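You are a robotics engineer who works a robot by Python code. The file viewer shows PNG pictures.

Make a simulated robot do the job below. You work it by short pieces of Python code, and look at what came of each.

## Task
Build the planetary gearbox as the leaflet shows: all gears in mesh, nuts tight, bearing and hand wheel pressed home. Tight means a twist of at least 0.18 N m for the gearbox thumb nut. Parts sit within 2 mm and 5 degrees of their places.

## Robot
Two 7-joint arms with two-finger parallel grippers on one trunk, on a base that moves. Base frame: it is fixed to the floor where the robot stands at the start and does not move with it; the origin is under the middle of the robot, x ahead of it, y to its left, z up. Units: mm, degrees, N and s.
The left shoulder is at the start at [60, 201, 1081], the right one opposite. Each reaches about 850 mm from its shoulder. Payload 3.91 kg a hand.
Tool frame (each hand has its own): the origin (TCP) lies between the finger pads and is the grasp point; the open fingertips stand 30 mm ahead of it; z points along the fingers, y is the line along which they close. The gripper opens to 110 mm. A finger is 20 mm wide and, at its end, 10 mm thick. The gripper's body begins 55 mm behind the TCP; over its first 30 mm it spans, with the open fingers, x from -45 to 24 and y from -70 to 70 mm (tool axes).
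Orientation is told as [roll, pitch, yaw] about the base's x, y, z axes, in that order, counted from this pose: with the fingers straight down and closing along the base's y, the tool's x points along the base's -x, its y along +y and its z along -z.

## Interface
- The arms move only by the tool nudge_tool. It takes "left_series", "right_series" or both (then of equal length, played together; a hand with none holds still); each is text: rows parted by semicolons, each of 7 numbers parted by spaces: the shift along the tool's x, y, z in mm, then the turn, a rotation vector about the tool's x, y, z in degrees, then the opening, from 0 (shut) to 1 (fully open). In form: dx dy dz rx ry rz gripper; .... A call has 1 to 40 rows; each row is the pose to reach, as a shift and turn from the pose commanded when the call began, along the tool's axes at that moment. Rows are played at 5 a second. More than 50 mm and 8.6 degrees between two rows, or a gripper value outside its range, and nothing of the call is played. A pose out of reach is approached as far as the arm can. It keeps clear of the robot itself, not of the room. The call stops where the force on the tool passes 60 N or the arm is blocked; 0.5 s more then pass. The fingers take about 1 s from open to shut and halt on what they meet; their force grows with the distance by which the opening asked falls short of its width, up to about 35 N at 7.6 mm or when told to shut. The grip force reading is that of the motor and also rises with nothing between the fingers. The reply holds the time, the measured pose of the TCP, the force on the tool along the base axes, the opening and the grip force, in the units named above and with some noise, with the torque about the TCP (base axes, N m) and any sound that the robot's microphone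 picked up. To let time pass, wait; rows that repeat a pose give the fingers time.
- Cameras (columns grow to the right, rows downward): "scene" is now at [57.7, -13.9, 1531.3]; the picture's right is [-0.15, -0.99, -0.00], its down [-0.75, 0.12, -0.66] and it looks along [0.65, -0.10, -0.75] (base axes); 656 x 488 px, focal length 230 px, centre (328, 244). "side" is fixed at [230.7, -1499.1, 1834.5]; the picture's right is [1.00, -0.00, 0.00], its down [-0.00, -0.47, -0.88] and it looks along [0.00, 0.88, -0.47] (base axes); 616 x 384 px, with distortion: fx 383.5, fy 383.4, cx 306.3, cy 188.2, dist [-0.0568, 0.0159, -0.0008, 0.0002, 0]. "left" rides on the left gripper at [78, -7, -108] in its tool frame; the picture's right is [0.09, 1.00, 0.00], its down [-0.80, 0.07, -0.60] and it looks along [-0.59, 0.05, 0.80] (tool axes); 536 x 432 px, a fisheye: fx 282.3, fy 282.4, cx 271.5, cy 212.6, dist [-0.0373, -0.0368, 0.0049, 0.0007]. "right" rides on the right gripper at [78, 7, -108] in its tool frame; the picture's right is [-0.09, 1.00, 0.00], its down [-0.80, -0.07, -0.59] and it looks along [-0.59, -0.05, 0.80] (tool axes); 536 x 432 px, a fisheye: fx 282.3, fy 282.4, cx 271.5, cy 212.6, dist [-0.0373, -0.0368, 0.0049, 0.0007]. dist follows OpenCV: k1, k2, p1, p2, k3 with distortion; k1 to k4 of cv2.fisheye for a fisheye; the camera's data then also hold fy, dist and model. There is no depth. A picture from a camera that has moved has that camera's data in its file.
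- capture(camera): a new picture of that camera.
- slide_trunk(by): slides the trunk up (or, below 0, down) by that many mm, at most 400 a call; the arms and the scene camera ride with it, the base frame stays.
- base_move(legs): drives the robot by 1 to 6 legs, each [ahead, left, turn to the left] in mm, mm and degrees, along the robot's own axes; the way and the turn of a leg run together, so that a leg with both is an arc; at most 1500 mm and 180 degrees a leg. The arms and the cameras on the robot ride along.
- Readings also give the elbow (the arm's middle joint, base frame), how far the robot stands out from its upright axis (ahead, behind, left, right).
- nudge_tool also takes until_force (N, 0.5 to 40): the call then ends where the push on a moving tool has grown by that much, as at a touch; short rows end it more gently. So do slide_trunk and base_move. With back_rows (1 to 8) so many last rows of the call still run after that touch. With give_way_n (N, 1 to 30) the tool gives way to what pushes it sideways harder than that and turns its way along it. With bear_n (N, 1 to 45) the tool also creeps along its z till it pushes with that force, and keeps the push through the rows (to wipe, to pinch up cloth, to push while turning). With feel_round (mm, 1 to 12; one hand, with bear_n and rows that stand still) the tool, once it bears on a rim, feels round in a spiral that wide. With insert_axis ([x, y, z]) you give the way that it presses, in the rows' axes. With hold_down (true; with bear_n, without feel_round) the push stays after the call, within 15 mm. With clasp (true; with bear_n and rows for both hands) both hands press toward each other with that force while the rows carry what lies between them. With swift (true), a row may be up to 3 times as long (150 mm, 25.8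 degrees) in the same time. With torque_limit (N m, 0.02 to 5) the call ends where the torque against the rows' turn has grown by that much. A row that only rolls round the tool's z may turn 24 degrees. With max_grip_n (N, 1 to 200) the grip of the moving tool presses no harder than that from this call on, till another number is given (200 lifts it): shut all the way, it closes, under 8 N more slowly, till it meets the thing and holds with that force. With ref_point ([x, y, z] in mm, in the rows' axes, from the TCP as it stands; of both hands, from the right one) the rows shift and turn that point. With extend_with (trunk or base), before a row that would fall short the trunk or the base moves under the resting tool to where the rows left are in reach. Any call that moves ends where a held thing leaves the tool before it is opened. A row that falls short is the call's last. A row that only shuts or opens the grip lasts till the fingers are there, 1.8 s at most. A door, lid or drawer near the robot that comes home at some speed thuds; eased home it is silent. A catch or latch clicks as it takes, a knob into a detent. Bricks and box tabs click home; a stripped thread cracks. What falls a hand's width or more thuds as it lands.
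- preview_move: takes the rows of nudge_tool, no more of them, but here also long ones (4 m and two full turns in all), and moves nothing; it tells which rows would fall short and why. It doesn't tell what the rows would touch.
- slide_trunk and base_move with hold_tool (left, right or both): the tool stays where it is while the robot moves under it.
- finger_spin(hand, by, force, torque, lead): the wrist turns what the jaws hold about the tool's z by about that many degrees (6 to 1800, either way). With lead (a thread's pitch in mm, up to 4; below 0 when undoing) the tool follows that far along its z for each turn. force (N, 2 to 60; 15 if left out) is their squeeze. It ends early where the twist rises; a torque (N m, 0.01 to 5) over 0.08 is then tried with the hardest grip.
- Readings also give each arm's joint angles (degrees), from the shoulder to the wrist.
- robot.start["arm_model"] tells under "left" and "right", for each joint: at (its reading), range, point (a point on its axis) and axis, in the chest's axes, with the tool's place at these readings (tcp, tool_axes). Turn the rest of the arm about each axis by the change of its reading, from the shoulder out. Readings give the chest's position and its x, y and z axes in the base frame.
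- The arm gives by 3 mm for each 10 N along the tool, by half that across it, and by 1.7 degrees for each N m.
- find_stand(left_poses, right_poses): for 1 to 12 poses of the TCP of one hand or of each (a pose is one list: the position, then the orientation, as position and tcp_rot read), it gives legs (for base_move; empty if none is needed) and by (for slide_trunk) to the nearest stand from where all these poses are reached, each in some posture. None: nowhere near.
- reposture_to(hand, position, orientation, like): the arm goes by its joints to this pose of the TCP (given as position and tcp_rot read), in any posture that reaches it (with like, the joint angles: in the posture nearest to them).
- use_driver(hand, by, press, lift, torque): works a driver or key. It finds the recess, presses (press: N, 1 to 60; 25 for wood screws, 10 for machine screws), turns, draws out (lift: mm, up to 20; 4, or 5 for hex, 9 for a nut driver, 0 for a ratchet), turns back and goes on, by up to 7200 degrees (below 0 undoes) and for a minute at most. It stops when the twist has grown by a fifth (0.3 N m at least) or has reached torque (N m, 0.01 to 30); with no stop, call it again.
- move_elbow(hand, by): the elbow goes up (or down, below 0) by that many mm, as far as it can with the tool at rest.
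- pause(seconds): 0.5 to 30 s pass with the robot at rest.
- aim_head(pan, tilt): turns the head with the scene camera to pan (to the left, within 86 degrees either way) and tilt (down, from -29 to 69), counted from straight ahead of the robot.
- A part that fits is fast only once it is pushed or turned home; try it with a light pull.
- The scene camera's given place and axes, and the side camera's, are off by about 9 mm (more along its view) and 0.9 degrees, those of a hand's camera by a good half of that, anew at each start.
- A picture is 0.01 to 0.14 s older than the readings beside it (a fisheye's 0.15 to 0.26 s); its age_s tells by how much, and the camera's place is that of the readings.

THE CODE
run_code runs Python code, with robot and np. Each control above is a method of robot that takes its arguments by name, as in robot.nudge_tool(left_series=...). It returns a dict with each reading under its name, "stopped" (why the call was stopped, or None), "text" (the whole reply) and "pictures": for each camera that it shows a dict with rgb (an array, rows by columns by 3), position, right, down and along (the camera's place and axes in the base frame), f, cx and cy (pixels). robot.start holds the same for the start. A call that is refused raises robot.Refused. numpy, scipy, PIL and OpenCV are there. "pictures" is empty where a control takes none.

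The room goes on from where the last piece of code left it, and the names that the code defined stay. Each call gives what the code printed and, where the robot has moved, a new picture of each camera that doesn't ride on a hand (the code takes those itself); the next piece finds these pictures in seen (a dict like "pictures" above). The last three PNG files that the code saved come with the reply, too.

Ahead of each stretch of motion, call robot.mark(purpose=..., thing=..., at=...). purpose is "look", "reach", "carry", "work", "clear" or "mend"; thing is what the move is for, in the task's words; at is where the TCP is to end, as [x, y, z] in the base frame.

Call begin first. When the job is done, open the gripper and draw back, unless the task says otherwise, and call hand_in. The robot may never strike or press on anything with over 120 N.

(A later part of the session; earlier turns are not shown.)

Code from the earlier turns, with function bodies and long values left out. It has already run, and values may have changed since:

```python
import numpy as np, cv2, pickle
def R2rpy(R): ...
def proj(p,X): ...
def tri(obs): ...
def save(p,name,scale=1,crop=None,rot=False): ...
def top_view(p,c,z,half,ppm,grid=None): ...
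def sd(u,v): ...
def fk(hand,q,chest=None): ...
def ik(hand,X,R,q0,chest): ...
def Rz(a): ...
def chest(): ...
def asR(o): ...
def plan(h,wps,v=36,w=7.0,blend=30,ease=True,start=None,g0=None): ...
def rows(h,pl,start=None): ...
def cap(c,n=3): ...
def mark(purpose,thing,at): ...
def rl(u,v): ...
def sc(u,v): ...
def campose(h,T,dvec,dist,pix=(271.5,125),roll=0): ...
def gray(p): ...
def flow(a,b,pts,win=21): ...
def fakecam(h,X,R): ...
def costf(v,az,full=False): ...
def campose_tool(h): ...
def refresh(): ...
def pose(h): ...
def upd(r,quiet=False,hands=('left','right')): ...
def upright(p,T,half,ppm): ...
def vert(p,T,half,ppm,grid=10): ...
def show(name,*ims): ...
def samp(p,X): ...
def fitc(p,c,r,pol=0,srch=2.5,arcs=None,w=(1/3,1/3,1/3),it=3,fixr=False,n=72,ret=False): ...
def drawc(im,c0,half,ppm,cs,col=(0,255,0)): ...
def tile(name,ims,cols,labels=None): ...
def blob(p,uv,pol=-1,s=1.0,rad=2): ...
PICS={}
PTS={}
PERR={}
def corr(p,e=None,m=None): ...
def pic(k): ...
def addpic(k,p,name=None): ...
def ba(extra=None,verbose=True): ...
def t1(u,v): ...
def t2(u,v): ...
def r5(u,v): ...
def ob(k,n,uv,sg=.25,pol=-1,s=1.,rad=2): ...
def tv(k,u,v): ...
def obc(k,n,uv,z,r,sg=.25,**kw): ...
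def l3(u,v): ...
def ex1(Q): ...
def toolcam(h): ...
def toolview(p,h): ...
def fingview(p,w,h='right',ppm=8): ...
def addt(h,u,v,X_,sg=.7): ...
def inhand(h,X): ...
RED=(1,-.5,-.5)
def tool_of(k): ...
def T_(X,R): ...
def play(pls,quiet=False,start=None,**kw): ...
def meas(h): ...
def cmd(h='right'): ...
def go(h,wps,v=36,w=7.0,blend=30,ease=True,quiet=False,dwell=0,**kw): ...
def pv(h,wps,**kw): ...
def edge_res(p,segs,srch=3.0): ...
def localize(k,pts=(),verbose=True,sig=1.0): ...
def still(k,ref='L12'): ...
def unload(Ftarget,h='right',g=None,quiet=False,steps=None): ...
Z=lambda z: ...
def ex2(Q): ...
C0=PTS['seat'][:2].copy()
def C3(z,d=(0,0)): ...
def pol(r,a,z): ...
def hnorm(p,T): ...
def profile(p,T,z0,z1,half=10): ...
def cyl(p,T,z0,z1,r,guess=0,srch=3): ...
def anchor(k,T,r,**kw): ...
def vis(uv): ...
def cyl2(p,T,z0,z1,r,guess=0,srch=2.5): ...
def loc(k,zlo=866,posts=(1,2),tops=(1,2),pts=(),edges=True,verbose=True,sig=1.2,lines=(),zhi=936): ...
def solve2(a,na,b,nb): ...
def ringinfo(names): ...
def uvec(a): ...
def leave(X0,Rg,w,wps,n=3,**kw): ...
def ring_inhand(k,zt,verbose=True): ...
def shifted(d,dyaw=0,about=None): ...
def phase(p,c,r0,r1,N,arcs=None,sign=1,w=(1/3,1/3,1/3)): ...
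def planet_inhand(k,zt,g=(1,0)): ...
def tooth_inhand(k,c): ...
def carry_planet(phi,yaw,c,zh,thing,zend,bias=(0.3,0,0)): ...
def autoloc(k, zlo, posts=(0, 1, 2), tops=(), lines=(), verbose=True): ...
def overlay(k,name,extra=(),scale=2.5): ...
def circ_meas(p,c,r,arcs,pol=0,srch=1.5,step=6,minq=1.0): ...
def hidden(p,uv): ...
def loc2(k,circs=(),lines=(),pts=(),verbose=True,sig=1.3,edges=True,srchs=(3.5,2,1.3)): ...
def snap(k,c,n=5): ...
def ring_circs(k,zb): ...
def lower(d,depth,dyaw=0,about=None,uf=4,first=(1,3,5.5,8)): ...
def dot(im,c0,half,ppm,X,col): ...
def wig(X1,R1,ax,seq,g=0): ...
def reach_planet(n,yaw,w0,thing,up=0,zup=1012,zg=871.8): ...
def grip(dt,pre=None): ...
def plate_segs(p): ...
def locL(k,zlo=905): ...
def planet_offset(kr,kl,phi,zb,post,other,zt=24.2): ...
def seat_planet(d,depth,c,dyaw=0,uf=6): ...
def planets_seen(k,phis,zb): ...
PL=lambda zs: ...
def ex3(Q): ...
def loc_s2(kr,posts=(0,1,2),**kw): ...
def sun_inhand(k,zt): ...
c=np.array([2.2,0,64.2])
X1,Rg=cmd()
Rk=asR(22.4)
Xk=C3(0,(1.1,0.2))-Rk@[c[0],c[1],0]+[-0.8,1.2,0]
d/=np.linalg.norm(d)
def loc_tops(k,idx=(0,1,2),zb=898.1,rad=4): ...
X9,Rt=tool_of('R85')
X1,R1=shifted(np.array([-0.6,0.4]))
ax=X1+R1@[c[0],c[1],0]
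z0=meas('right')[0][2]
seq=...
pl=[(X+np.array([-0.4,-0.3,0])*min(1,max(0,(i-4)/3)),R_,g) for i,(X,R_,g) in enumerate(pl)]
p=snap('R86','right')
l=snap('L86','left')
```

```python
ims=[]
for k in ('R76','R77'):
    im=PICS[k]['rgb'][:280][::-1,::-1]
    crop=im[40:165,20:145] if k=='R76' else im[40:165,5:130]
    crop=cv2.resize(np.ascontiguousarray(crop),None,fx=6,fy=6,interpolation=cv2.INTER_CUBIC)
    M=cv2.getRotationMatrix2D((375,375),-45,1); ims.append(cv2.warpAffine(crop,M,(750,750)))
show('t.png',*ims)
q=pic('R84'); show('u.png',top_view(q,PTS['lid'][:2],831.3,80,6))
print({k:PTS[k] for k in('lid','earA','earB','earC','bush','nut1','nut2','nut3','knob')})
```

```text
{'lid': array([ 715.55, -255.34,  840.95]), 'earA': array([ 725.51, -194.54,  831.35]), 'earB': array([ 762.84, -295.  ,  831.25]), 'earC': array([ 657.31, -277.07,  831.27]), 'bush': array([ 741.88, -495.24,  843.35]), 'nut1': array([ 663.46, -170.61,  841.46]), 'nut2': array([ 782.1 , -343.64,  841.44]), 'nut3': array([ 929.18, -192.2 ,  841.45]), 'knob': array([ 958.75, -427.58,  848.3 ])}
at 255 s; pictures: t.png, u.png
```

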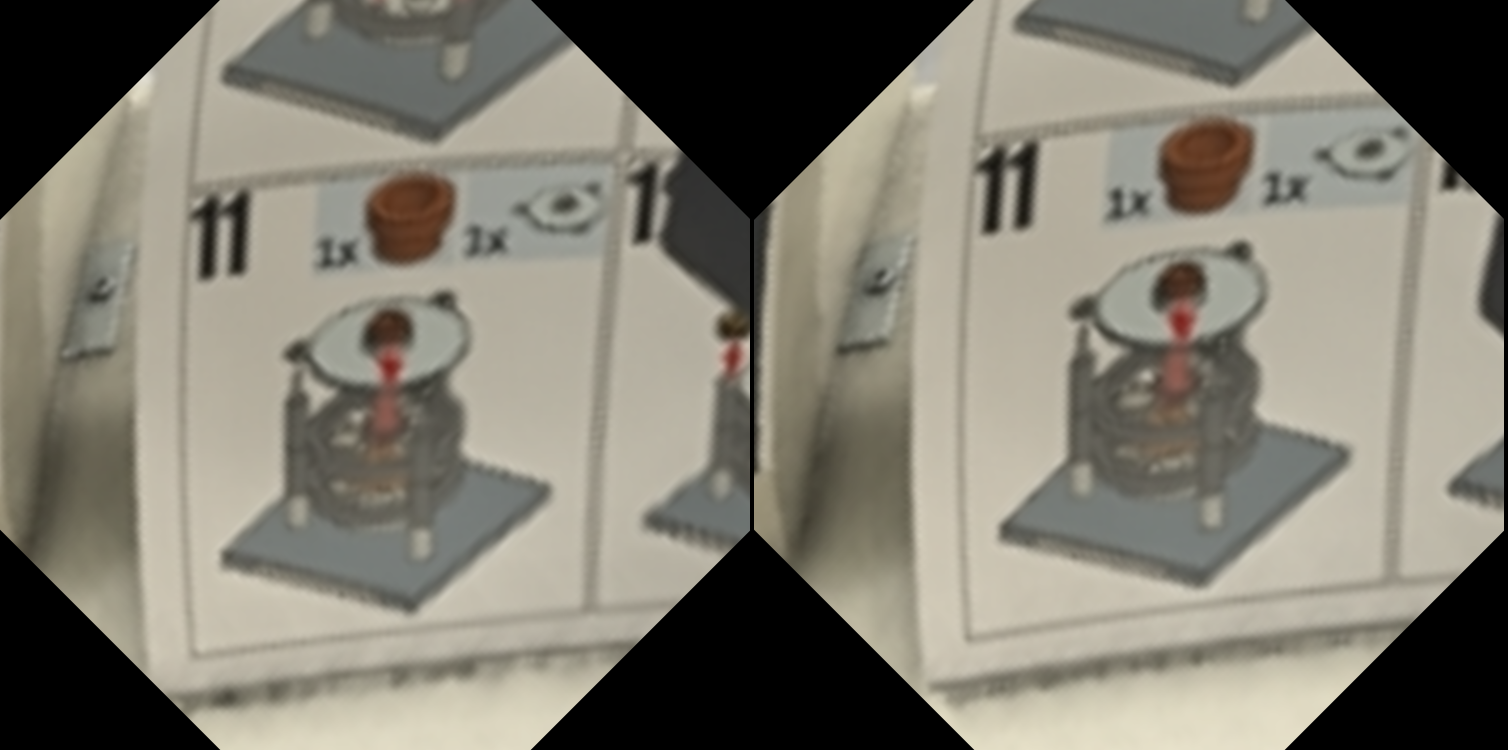

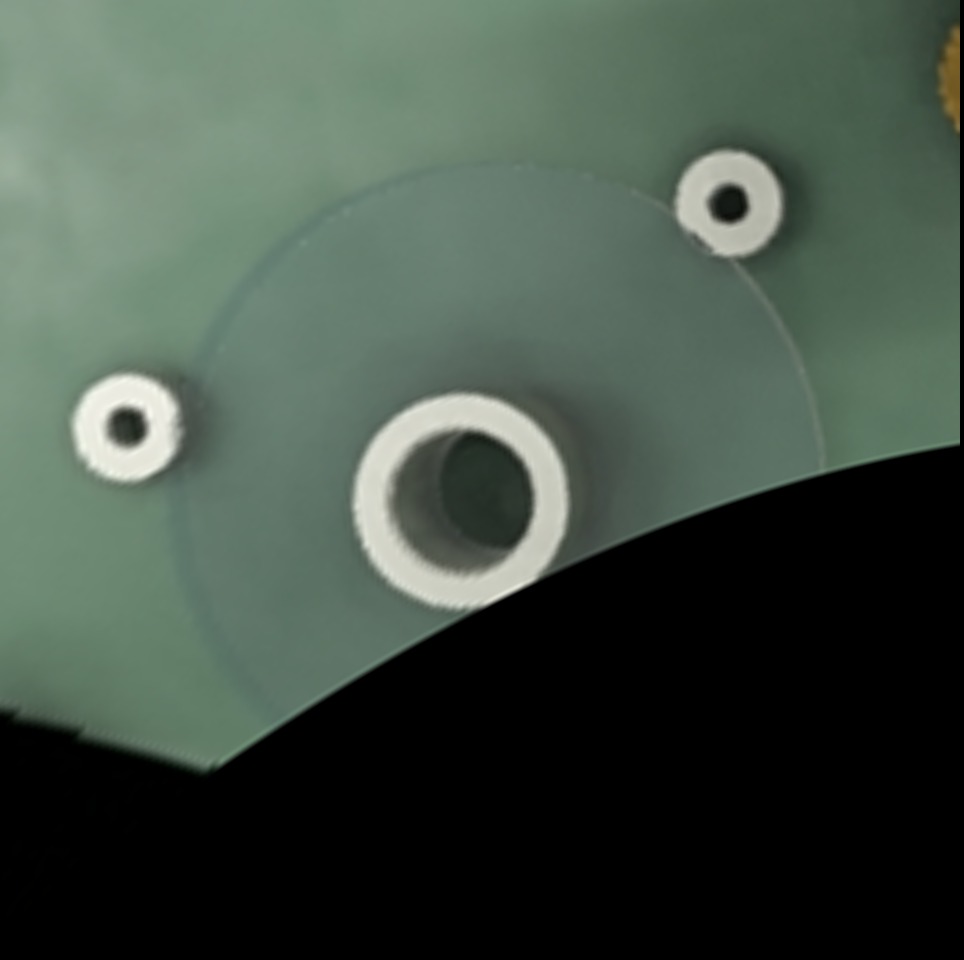

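```python
T=PTS['bush']; ims=[];lab=[]
for k in PICS:
    if PICS[k]['name']!='right': continue
    q=pic(k); uv=proj(q,T); D=np.linalg.norm(q['position']-T)
    if uv[0,1]>8 and uv[0,1]<222 and np.hypot(uv[0,0]-271.5,uv[0,1]-212.6)<255 and D<330 and k[-1] in '02468':
        el=np.degrees(np.arcsin((q['position'][2]-T[2])/D))
        cc,r_,e=fitc(q,T,14,-1,3,w=RED); c2,r2,e2=fitc(q,cc,8.5,1,1.5)
        print(k,round(D),round(el),cc,r_,r2)
        ims.append(vert(q,np.r_[cc[:2],835],(22,28),6,5)); lab.append('%s %d %d'%(k,D,el))
tile('t.png',ims,5,lab)
q=pic('R84'); cc,r_,e=fitc(q,PTS['lid'],17,-1,2.5); print('hub',cc,r_,fitc(q,cc,11.5,1,1.5))
for n in('earA','earB'): cc,r_,e=fitc(q,PTS[n],9,-1,2.5); print(n,cc,r_,fitc(q,cc,3.4,1,1.2))
l=still('L85','L72'); show('u.png',vert(l,np.r_[T[:2],835],(30,20),14,5),vert(l,np.r_[PTS['knob'][:2],838],(35,20),14,5))
```

```text
R30 203 77 [ 741.79 -495.42  843.35] 14.004441748046288 8.410549992905826
R34 176 51 [ 741.74 -495.31  843.35] 14.253361570052244 8.355673303778746
R42 185 51 [ 743.08 -495.56  843.35] 14.081079830960983 8.379513870415114
R46 183 54 [ 740.78 -497.17  843.35] 14.378458901173527 8.411576500521225
R50 161 64 [ 741.92 -496.79  843.35] 13.949070901000292 8.37304590474391
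R58 145 69 [ 741.86 -497.88  843.35] 14.036978921461687 8.3060768349525
R70 181 52 [ 740.62 -496.32  843.35] 13.981475067014836 8.348275214252743
hub [ 714.02 -257.28  840.95] 16.852595066121534 (array([ 714.1 , -257.57,  840.95]), np.float64(11.255494852485262), np.float64(0.10972765505757501))
earA [ 724.27 -196.59  831.35] 8.843507459880096 (array([ 724.33, -196.52,  831.35]), np.float64(3.399368416508049), np.float64(0.09924307835898571))
earB [ 761.64 -296.86  831.25] 8.793900853087045 (array([ 761.56, -296.71,  831.25]), np.float64(3.330707405386965), np.float64(0.09947685156414812))
at 255 s; pictures: t.png, u.png
```

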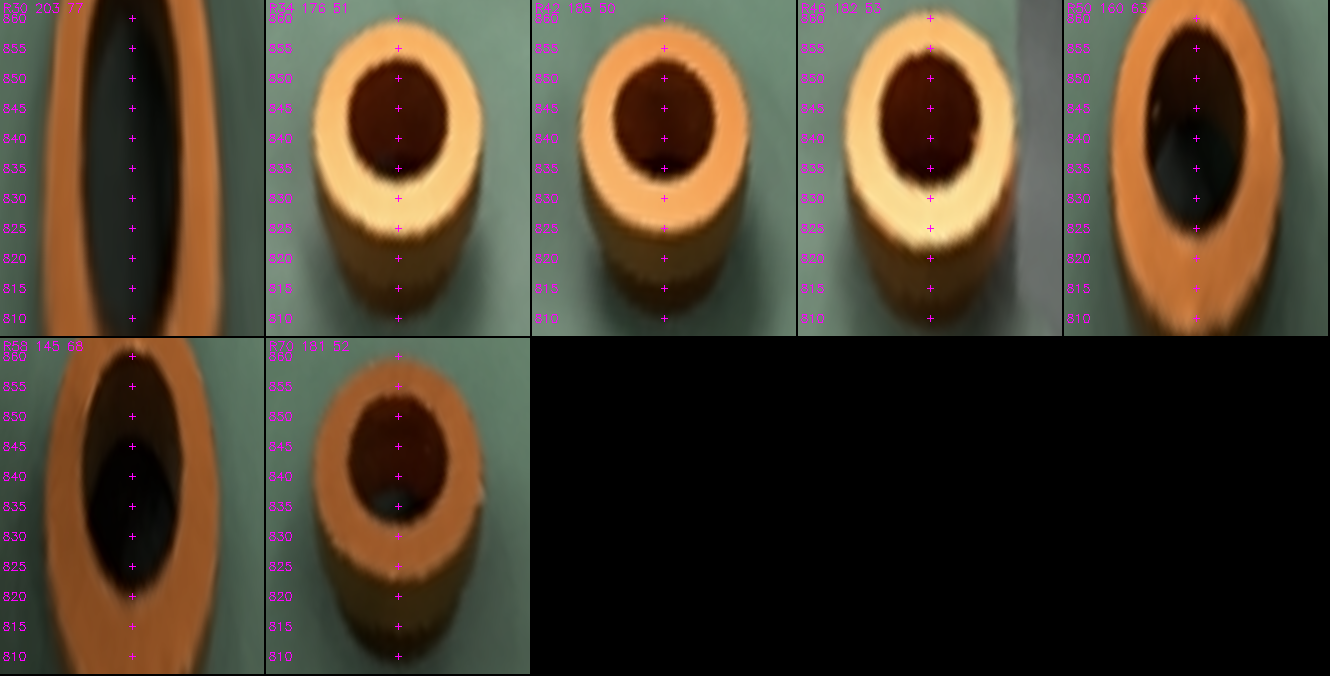

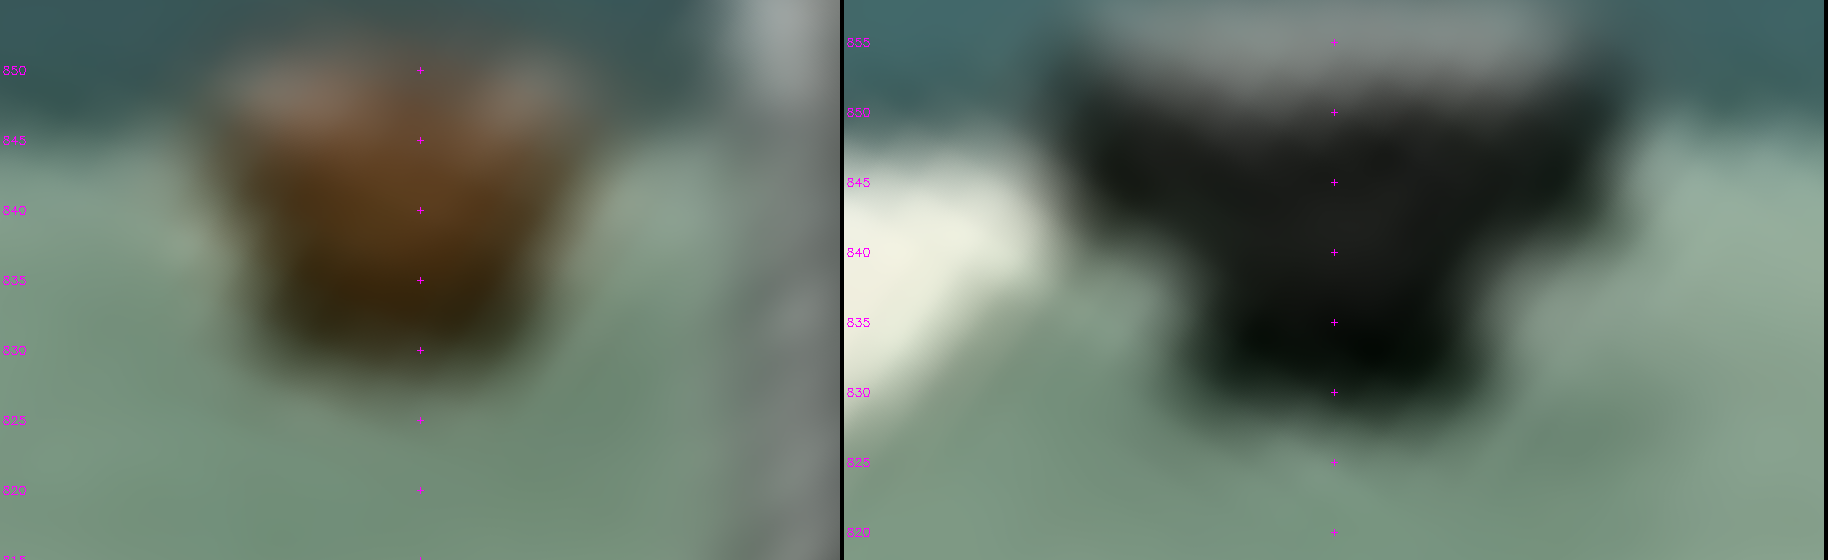

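```python
p=loc2('R86',circs=ring_circs('R86',898.1)); 
X9,Rt=tool_of('R86'); print(X9,R2rpy(Rt),'sun bottom',X9+Rt@c-C3(0))
for i in (1,2): print(i,fitc(p,PTS['pt%d'%i],2.2,-1,1.5)[0]-PTS['pt%d'%i])
cs=planets_seen('R86',[130,252],898.1)
l=still('L86','L72')
print('L red',cyl2(l,C3(920),915,926,7.7)[:3],'post1',cyl2(l,PTS['pt1'],942,954,2.9)[:2],'post0',cyl2(l,PTS['pt0'],942,954,2.9)[:2])
overlay('R86','r.png',extra=[(C3(910.1),54.45)]+[(np.r_[PTS['pt%d'%i][:2],935.1],7.6) for i in range(3)])
show('t.png',top_view(p,C0,910,70,7))
```

```text
R86 err [ 1.94 -0.05  0.12 -0.09  0.03 -0.03] edges [(20, -0.13, 0.16), (16, -0.07, 0.21), (21, -0.05, 0.25), (23, 0.62, 0.62), (18, 0.68, 0.68)] lines [] pts []
[664.09 169.97 963.28] [-0.27  0.05 22.24] sun bottom [  2.43   0.02 899.08]
1 [0.9  0.16 0.  ]
2 [1.12 1.09 0.  ]
130 [-17.45  22.76] 7.85 r 28.68 az 127.48 teeth (15.05, array([15.6, 15. , 14.3, 15.6]), array([17.4, 21.4, 23.3, 17.5]))
252 [ -7.7  -27.46] 7.78 r 28.52 az 254.33 teeth (14.82, array([11.9, 16.2, 15.2, 14.5]), array([14.5, 27.5, 20.8, 20.9]))
L red (np.float64(-2.0999999999999996), np.float64(7.899999999999999), array([-0.97, -0.25,  0.  ])) post1 (np.float64(0.10000000000000231), np.float64(2.6999999999999997)) post0 (np.float64(-0.09999999999999787), np.float64(2.6))
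at 255 s; pictures: r.png, t.png
```

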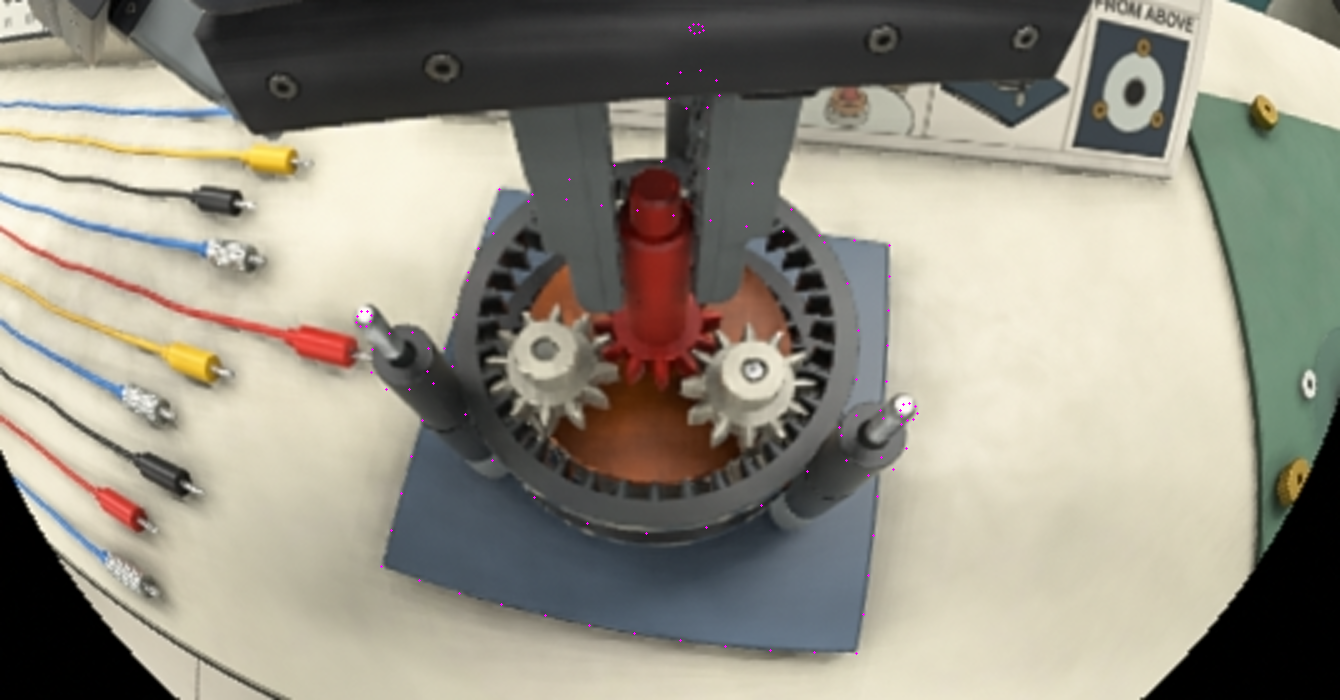

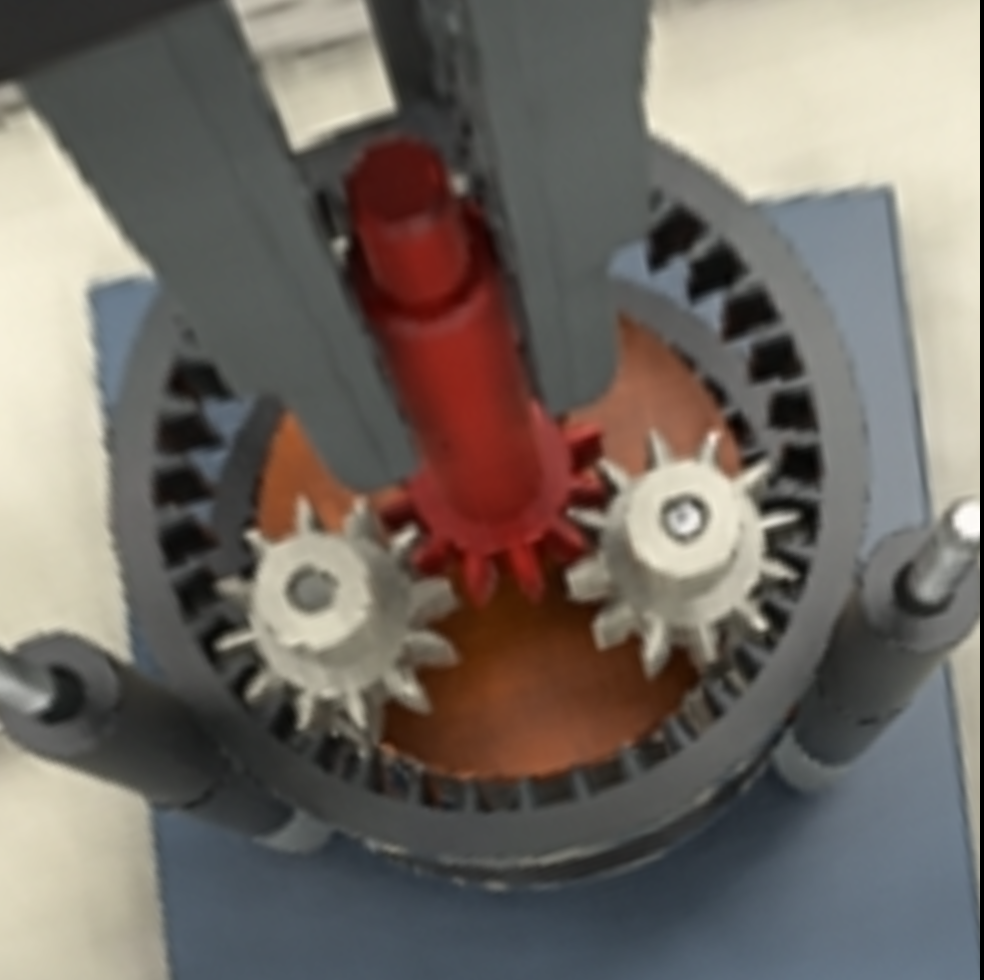

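```python
X1,R1=shifted(np.array([-1.8,0.1]))
mark('carry','red sun gear',X1-[0,0,1])
r=play({'right':[(X1,R1,0),(X1-[0,0,.8],R1,0),(X1-[0,0,1.6],R1,0),(X1-[0,0,1.6],R1,0),(X1-[0,0,1.6],R1,0)]},until_force=5)
p=snap('R87','right'); l=snap('L87','left')
p=loc2('R87',circs=ring_circs('R87',898.1)); 
X9,Rt=tool_of('R87'); print(X9,R2rpy(Rt),'sun bottom',X9+Rt@c-C3(0))
for i in (1,2): print(i,fitc(p,PTS['pt%d'%i],2.2,-1,1.5)[0]-PTS['pt%d'%i])
cs=planets_seen('R87',[130,252],898.1)
l=still('L87','L72')
print('L red',cyl2(l,C3(920),915,926,7.7)[:3],'post1',cyl2(l,PTS['pt1'],942,954,2.9)[:2],'post0',cyl2(l,PTS['pt0'],942,954,2.9)[:2])
show('l.png',vert(l,C3(925),(65,50),7))
```

```text
t 256.3 stopped: None
  right read [659.7, 170.4, 962.4] [-0.1, -0.1, 22.3] cam [660.44 169.24 963.74] [-0.26 -0.08 22.32] 
    F [0.6, -0.7, 2.1] T [-0.05, 0.03, 0.0] open 14.9 gf 34.9 q [-49.1, 76.9, 1.9, 42.1, -15.1, 77.0, 43.5]
  | left_mean force: [0.09, -0.13, 0.6]
  | right_mean force: [0.53, -0.19, 2.39]
  | right joints allow a turn about the tool's z of: [140.0, -230.0]
  cmd [659.22 171.24 961.2 ] [ 0.   0.  22.4] rows 5
R87 err [ 1.49  0.83 -1.09 -0.09  0.04 -0.04] edges [(23, -0.03, 0.25), (15, -0.16, 0.25), (20, -0.07, 0.17), (24, 0.4, 0.4), (17, 0.93, 0.93)] lines [] pts []
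[661.87 169.84 962.56] [-0.33 -0.01 22.28] sun bottom [  0.29  -0.14 898.36]
1 [1.04 0.31 0.  ]
2 [1.03 0.88 0.  ]
130 [-18.41  22.92] 7.83 r 29.40 az 128.79 teeth (14.84, array([13.9, 14.7, 14.8, 16.4]), array([24.7, 22.8, 21.6, 16.7]))
252 [ -8.55 -27.57] 7.79 r 28.87 az 252.78 teeth (15.17, array([11.5, 17. , 15.8, 14.5]), array([14.5, 25.5, 26.1, 19.8]))
L red (np.float64(-0.19999999999999796), np.float64(7.799999999999999), array([-0.97, -0.25,  0.  ])) post1 (np.float64(0.10000000000000231), np.float64(2.6999999999999997)) post0 (np.float64(-0.09999999999999787), np.float64(2.6))
at 256 s; pictures: scene, side, l.png
```

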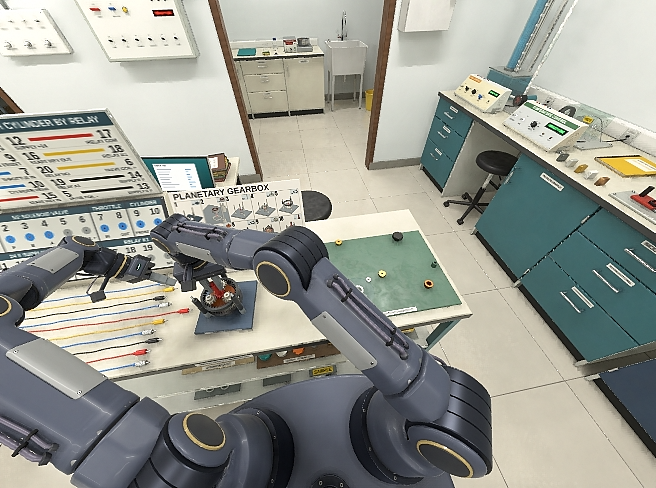

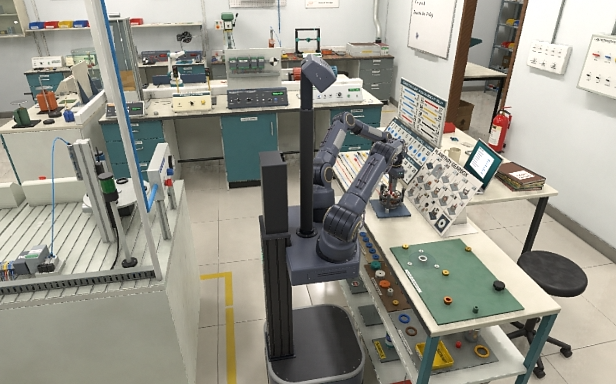

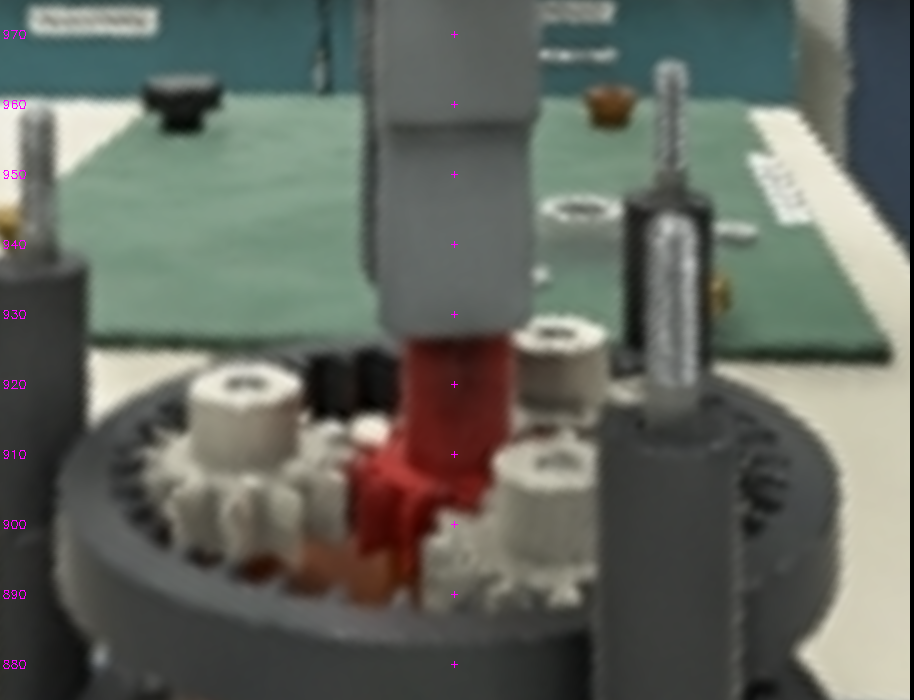

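```python
X0,Rg=cmd(); X0=X0+[0,0,1]; Rk=asR(-12); Xk=np.r_[PTS['bush'][:2],0]-Rk[:,0]*0.8+[0,1.5,0]
d=np.r_[X0[:2]-Xk[:2],0]; d/=np.linalg.norm(d)
pl=leave(X0,Rg,30,[(np.r_[X0[:2],1025],Rg,30),(Xk+d*50+[0,0,985],Rk,44),(Xk+[0,0,930],Rk,None),(Xk+[0,0,868],Rk,None)],v=42,blend=15)
pl+=[pl[-1]]*3
print(np.array([x[0] for x in pl[:9]]))
mark('reach','orange bush',Xk+[0,0,868])
r=play({'right':pl})
p=snap('R88','right'); l=snap('L88','left')
save(p,'r.png',2.5,(0,0,536,280),rot=True)
def bush_inhand(k,zt):
    q=toolview(PICS[k],'right'); a=fitc(q,[0.8,0,zt],8.4,1,3.5); b=fitc(q,a[0],14,-1,1.5,w=RED,arcs=[(-50,50),(130,230)]); return a,b
zt=meas('right')[0][2]; print(zt,bush_inhand('R88',zt-843.35))
l=still('L88','L72'); show('l.png',vert(l,C3(935),(65,45),8))
print('L red',cyl2(l,C3(920),915,926,7.7)[:2],cyl2(l,C3(950),944,956,7.7)[:2],cyl2(l,C3(965),961,968,4.9)[:2])
```

```text
[[ 659.22  171.24  962.2 ]
 [ 659.22  171.24  962.2 ]
 [ 659.22  171.24  962.2 ]
 [ 659.22  171.24  987.07]
 [ 659.93  165.58 1022.44]
 [ 664.81  126.7  1022.11]
 [ 669.96   85.66 1019.44]
 [ 675.11   44.61 1016.77]
 [ 680.26    3.56 1014.1 ]]
t 261.8 stopped: None
  right read [742.8, -496.6, 869.8] [0.1, 0.1, -12.0] cam [ 742.95 -497.16  868.83] [ -0.08  -0.01 -11.96] 
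    F [0.7, -1.1, 0.3] T [0.01, -0.01, 0.01] open 43.8 gf 0.1 q [15.9, 33.7, -18.4, 102.0, -11.9, 35.9, 1.0]
  | left_mean force: [0.34, 0.17, 0.19]
  | right_mean force: [-0.14, -0.05, -0.31]
  | right joints allow a turn about the tool's z of: [230.0, -210.0]
  cmd [ 742.66 -493.91  868.  ] [  0.   0. -12.] rows 27
869.313316010296 ((array([ 1.64, -1.29, 25.96]), np.float64(8.45790702963848), np.float64(0.10823866893194914)), (array([ 1.72, -1.22, 25.96]), np.float64(14.202073559303146), np.float64(0.1322566292456665)))
L red (np.float64(-0.3599999999999981), np.float64(7.949999999999998)) (np.float64(0.040000000000002256), np.float64(7.45)) (np.float64(0.2000000000000024), np.float64(4.6000000000000005))
at 262 s; pictures: scene, side, r.png, l.png
```

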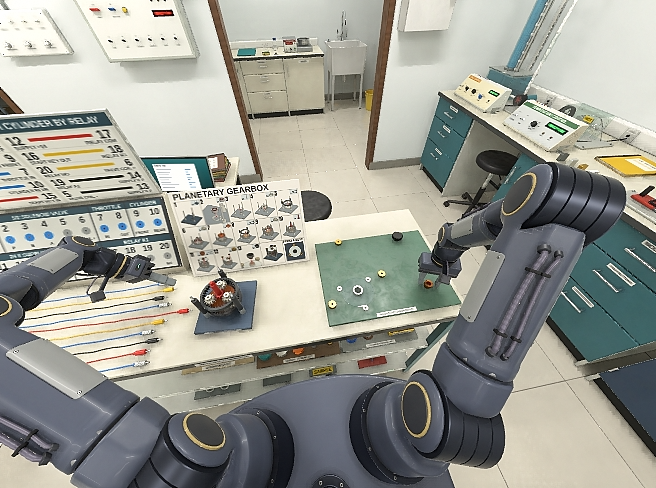

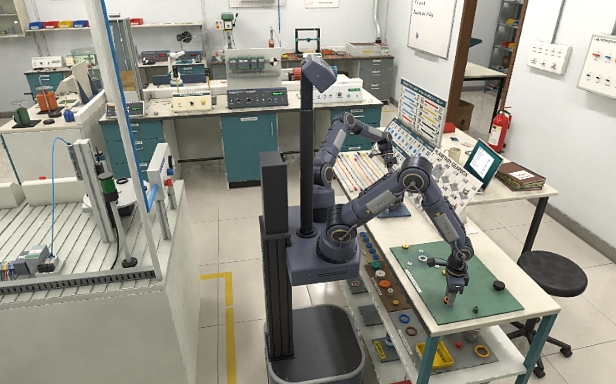

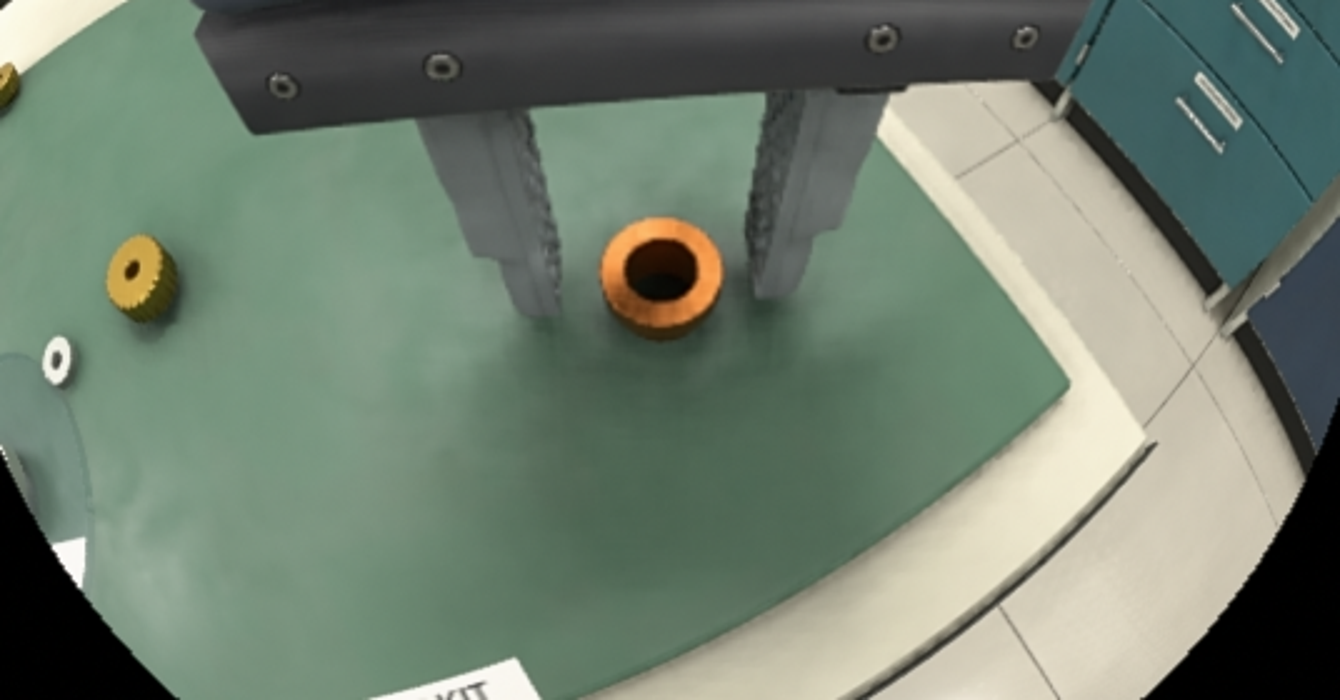

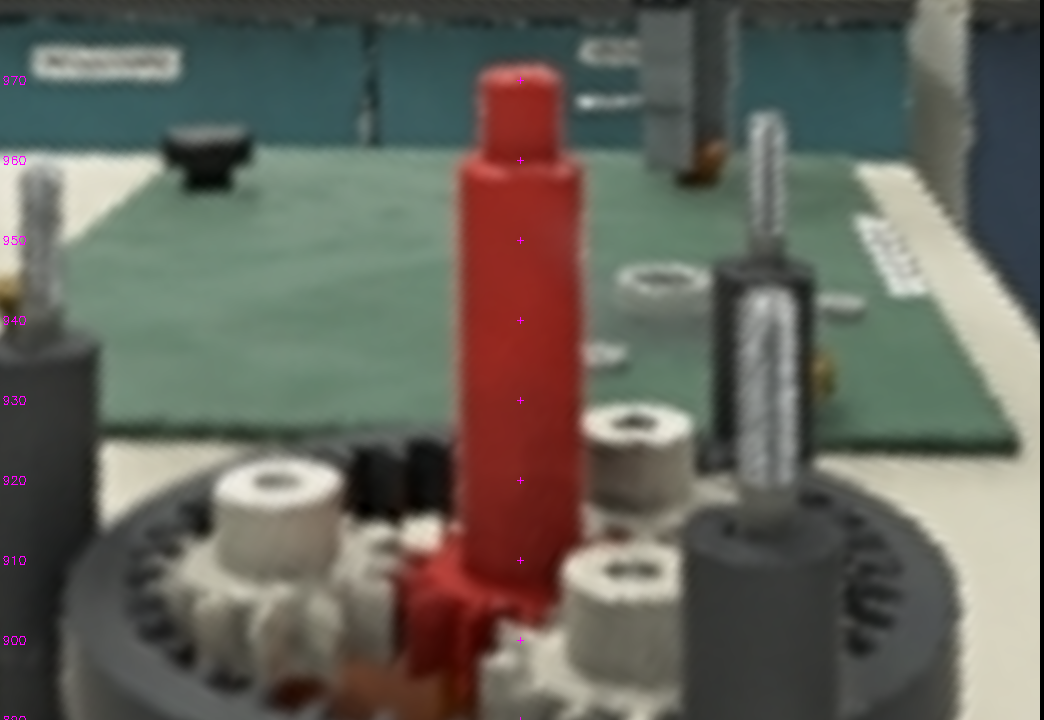

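```python
r=grip([0.9,-1.25,1.4])
p=snap('R89','right')
save(p,'r.png',2.5,(0,0,536,280),rot=True)
zt=meas('right')[0][2]; print(zt,bush_inhand('R89',zt-843.35))
```

```text
t 263.1 stopped: None
  right read [742.2, -497.4, 868.6] [0.0, 0.2, -12.0] cam [ 742.28 -499.03  868.58] [ -0.26   0.18 -12.04] 
    F [-0.2, -0.2, 0.5] T [0.0, 0.05, 0.02] open 26.2 gf 34.9 q [16.1, 33.7, -18.5, 102.1, -11.9, 35.9, 0.9]
  | left_mean force: [-0.21, 0.44, 0.28]
  | right_mean force: [-0.26, -0.3, -0.53]
  | right joints allow a turn about the tool's z of: [230.0, -210.0]
  cmd [ 741.52 -494.95  866.6 ] [  0.   0. -12.] rows 3
868.5913939940547 ((array([ 0.49, -0.1 , 25.24]), np.float64(8.446949890382053), np.float64(0.07874972567815246)), (array([ 0.66,  0.07, 25.24]), np.float64(14.183157983873727), np.float64(0.14438309247520056)))
at 263 s; pictures: scene, side, r.png
```

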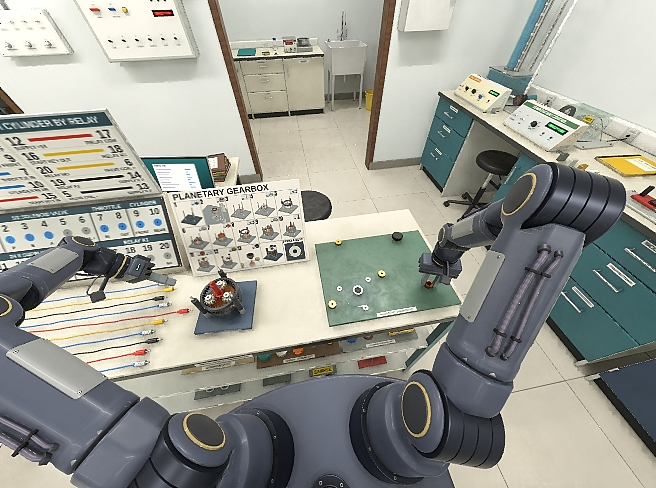

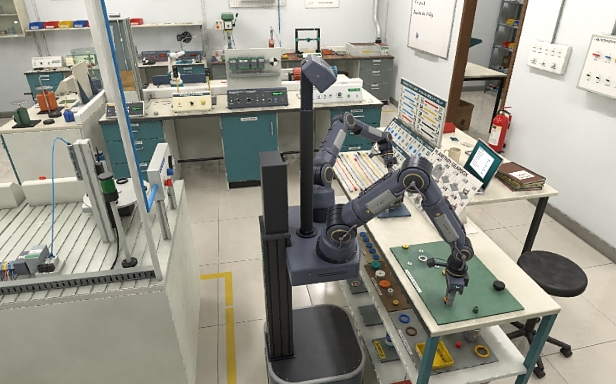

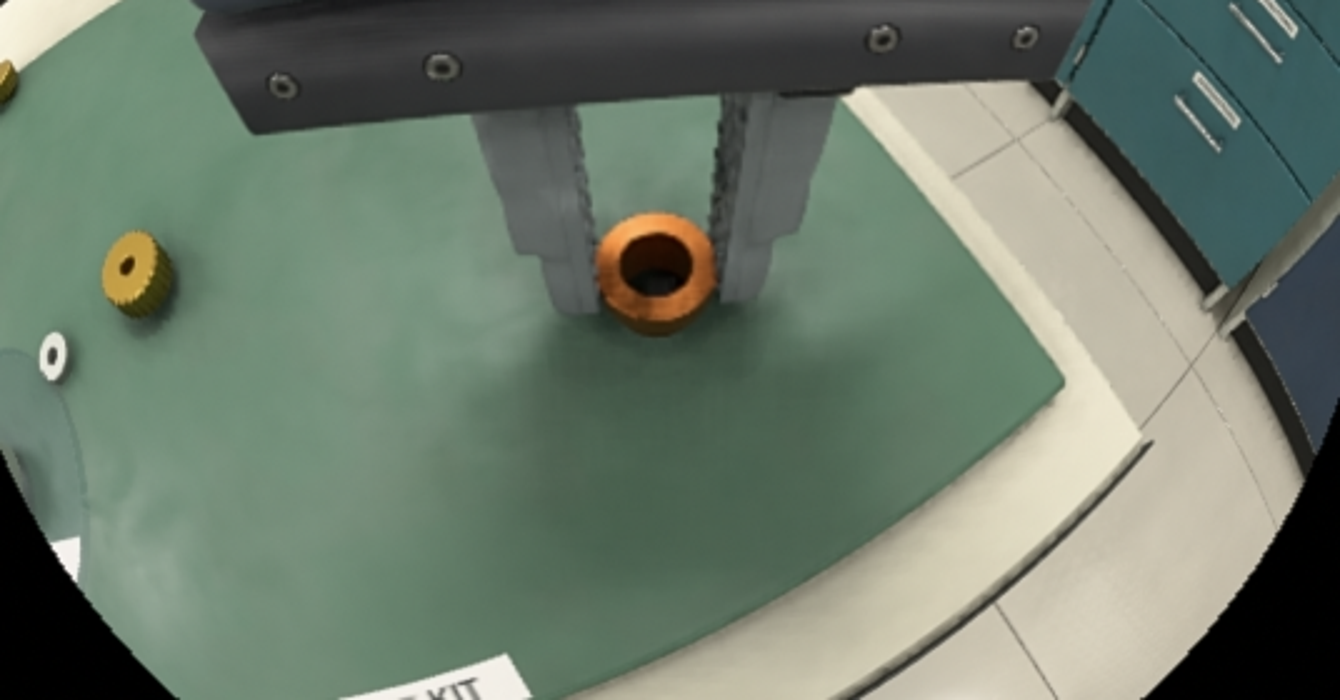

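```python
cb=np.array([0.9,0,24.6])
X1,Rg=cmd(); Rk=asR(-39.6); Xk=np.r_[PTS['lid'][:2],0]-Rk@[cb[0],cb[1],0]+[0,1.5,0]
d=np.r_[X1[:2]-Xk[:2],0]; d/=np.linalg.norm(d)
mark('carry','orange bush',Xk+[0,0,872.7])
pl=[(X1+[0,0,10],Rg,0)]+plan('right',[(X1-d*12+[0,0,45],Rg,None),(Xk+d*12+[0,0,915],Rk,None),(Xk+[0,0,885.5],Rk,None)],v=38,blend=20,start=(X1+[0,0,10],Rg))
pl+=[pl[-1]]*3
r=play({'right':pl})
p=snap('R90','right'); l=snap('L90','left')
save(p,'r.png',2.5,(0,0,536,280),rot=True)
zt=meas('right')[0][2]; q=toolview(PICS['R90'],'right'); print(zt,bush_inhand('R90',24.6))
def ears_inhand(k,z,guess=(0,0),ang=(60,180,300)):
    q=toolview(PICS[k],'right'); out=[]
    for a in ang:
        g=np.r_[np.array(guess)+61.7*np.array([np.cos(np.radians(a)),np.sin(np.radians(a))]),z]
        c1,r1,e=fitc(q,g,8.8,-1,3.5); c2,r2,e2=fitc(q,c1,3.35,1,1.2,n=48); print('  ear',a,c1,round(r1,2),round(e,2),c2,round(r2,2),round(e2,2)); out.append(c1)
    out=np.array(out); return out
E=ears_inhand('R90',zt-831.3); print(E.mean(0),np.linalg.norm(E-E.mean(0),axis=1),np.degrees(np.arctan2(*(E-E.mean(0))[:,1::-1].T)))
print('hub',fitc(q,[0.9,0,zt-841],16.8,-1,2.5,arcs=[(-70,70)]))
```

```text
t 265.8 stopped: None
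  right read [716.4, -255.4, 885.4] [-0.2, 0.1, -39.5] cam [ 717.24 -256.56  886.17] [ -0.39   0.13 -39.53] 
    F [0.2, -0.1, -0.3] T [0.02, 0.01, -0.02] open 26.2 gf 34.7 q [-24.2, 40.8, -24.8, 110.6, -7.4, 33.4, 60.9]
  | left_mean force: [0.22, -0.17, -0.05]
  | right_mean force: [0.2, 0.07, -0.51]
  | right joints allow a turn about the tool's z of: [170.0, -280.0]
  cmd [ 716.24 -254.42  885.5 ] [  0.    0.  -39.6] rows 13
885.7858398842861 ((array([ 0.84, -0.07, 24.6 ]), np.float64(8.491825480892778), np.float64(0.08732228064918303)), (array([ 1.12, -0.27, 24.6 ]), np.float64(14.129226007082963), np.float64(0.09823603393937116)))
  ear 60 [32.49 51.07 54.49] 8.86 0.11 [32.52 51.06 54.49] 3.41 0.08
  ear 180 [-60.41  -2.84  54.49] 8.91 0.12 [-60.23  -2.94  54.49] 3.16 0.13
  ear 300 [ 32.84 -56.26  54.49] 8.84 0.12 [ 32.87 -56.36  54.49] 3.22 0.1
[ 1.64 -2.68 54.49] [61.97 62.05 62.  ] [  60.14 -179.85  -59.79]
hub (array([ 1.15, -2.76, 44.79]), np.float64(17.433303605569748), np.float64(0.11807509450084552))
at 266 s; pictures: scene, side, r.png
```

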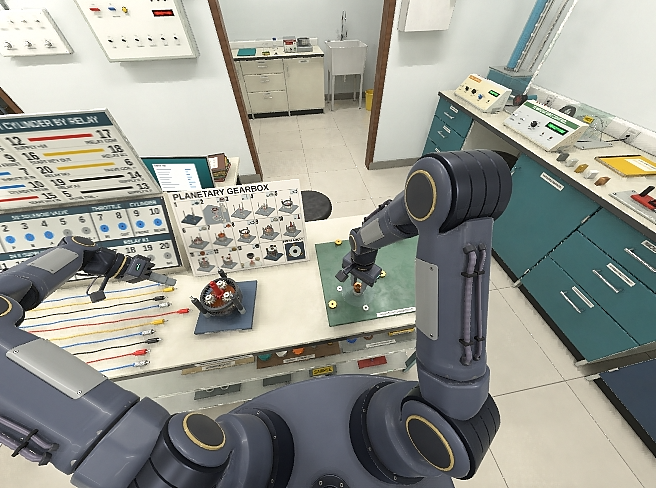

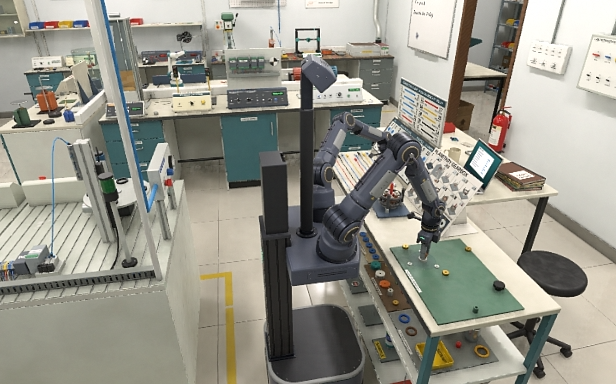

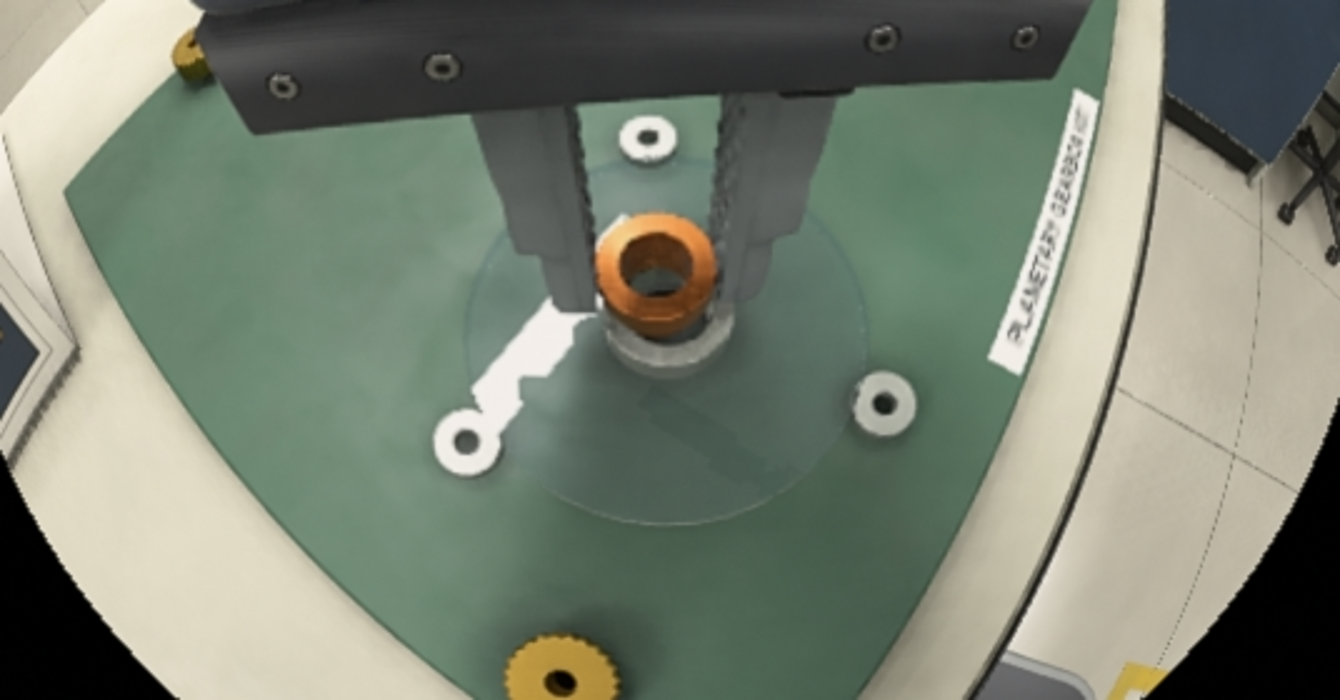

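```python
X0,Rg=cmd(); dd=Rg@np.array([0.9,-2.55,0]); X1=X0+dd; z0=meas('right')[0][2]
r=play({'right':[(X1-[0,0,x],Rg,0) for x in (0.3,1.2,2.5,4,6,8.5,11,13,14.5,14.5)]},until_force=5); print('went down',z0-meas('right')[0][2])
p=snap('R91','right')
save(p,'r.png',2.5,(0,0,536,280),rot=True)
zt=meas('right')[0][2]; print(zt,bush_inhand('R91',24.6))
E=ears_inhand('R91',zt-831.8); print(E.mean(0),np.linalg.norm(E-E.mean(0),axis=1))
```

```text
t 268.4 stopped: stopped in row 10 (right hand): the force on the tool changed by as much as was asked; the commanded pose now lies on the row's line, as far along as the tool got
  right read [713.8, -257.4, 873.4] [-0.2, 0.1, -39.5] cam [ 713.38 -259.06  873.5 ] [ -0.38   0.11 -39.53] 
    F [-0.7, 0.3, -0.6] T [-0.01, -0.02, 0.0] open 26.2 gf 35.5 q [-23.3, 42.2, -24.6, 111.5, -7.3, 31.0, 60.6]
  | right joints allow a turn about the tool's z of: [170.0, -280.0]
  | stopped in row 10 (right hand): the force on the tool changed by as much as was asked; the commanded pose now lies on the row's line, as far along as the tool got
  cmd [ 713.59 -258.23  873.45] [  0.    0.  -39.6] rows 10
went down 12.338056748925965
873.4477831353602 ((array([ 0.77, -0.04, 24.6 ]), np.float64(8.444565623634098), np.float64(0.08025349583064223)), (array([ 1.06, -0.19, 24.6 ]), np.float64(14.23089255259991), np.float64(0.1573153112318828)))
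  ear 60 [31.89 53.86 41.65] 8.87 0.08 [31.84 53.87 41.65] 3.42 0.11
  ear 180 [-60.32   0.16  41.65] 8.66 0.16 [-60.44   0.16  41.65] 3.25 0.1
  ear 300 [ 32.21 -52.98  41.65] 8.8 0.07 [ 32.2  -52.88  41.65] 3.28 0.12
[ 1.26  0.35 41.65] [61.66 61.58 61.66]
at 268 s; pictures: scene, side, r.png
```

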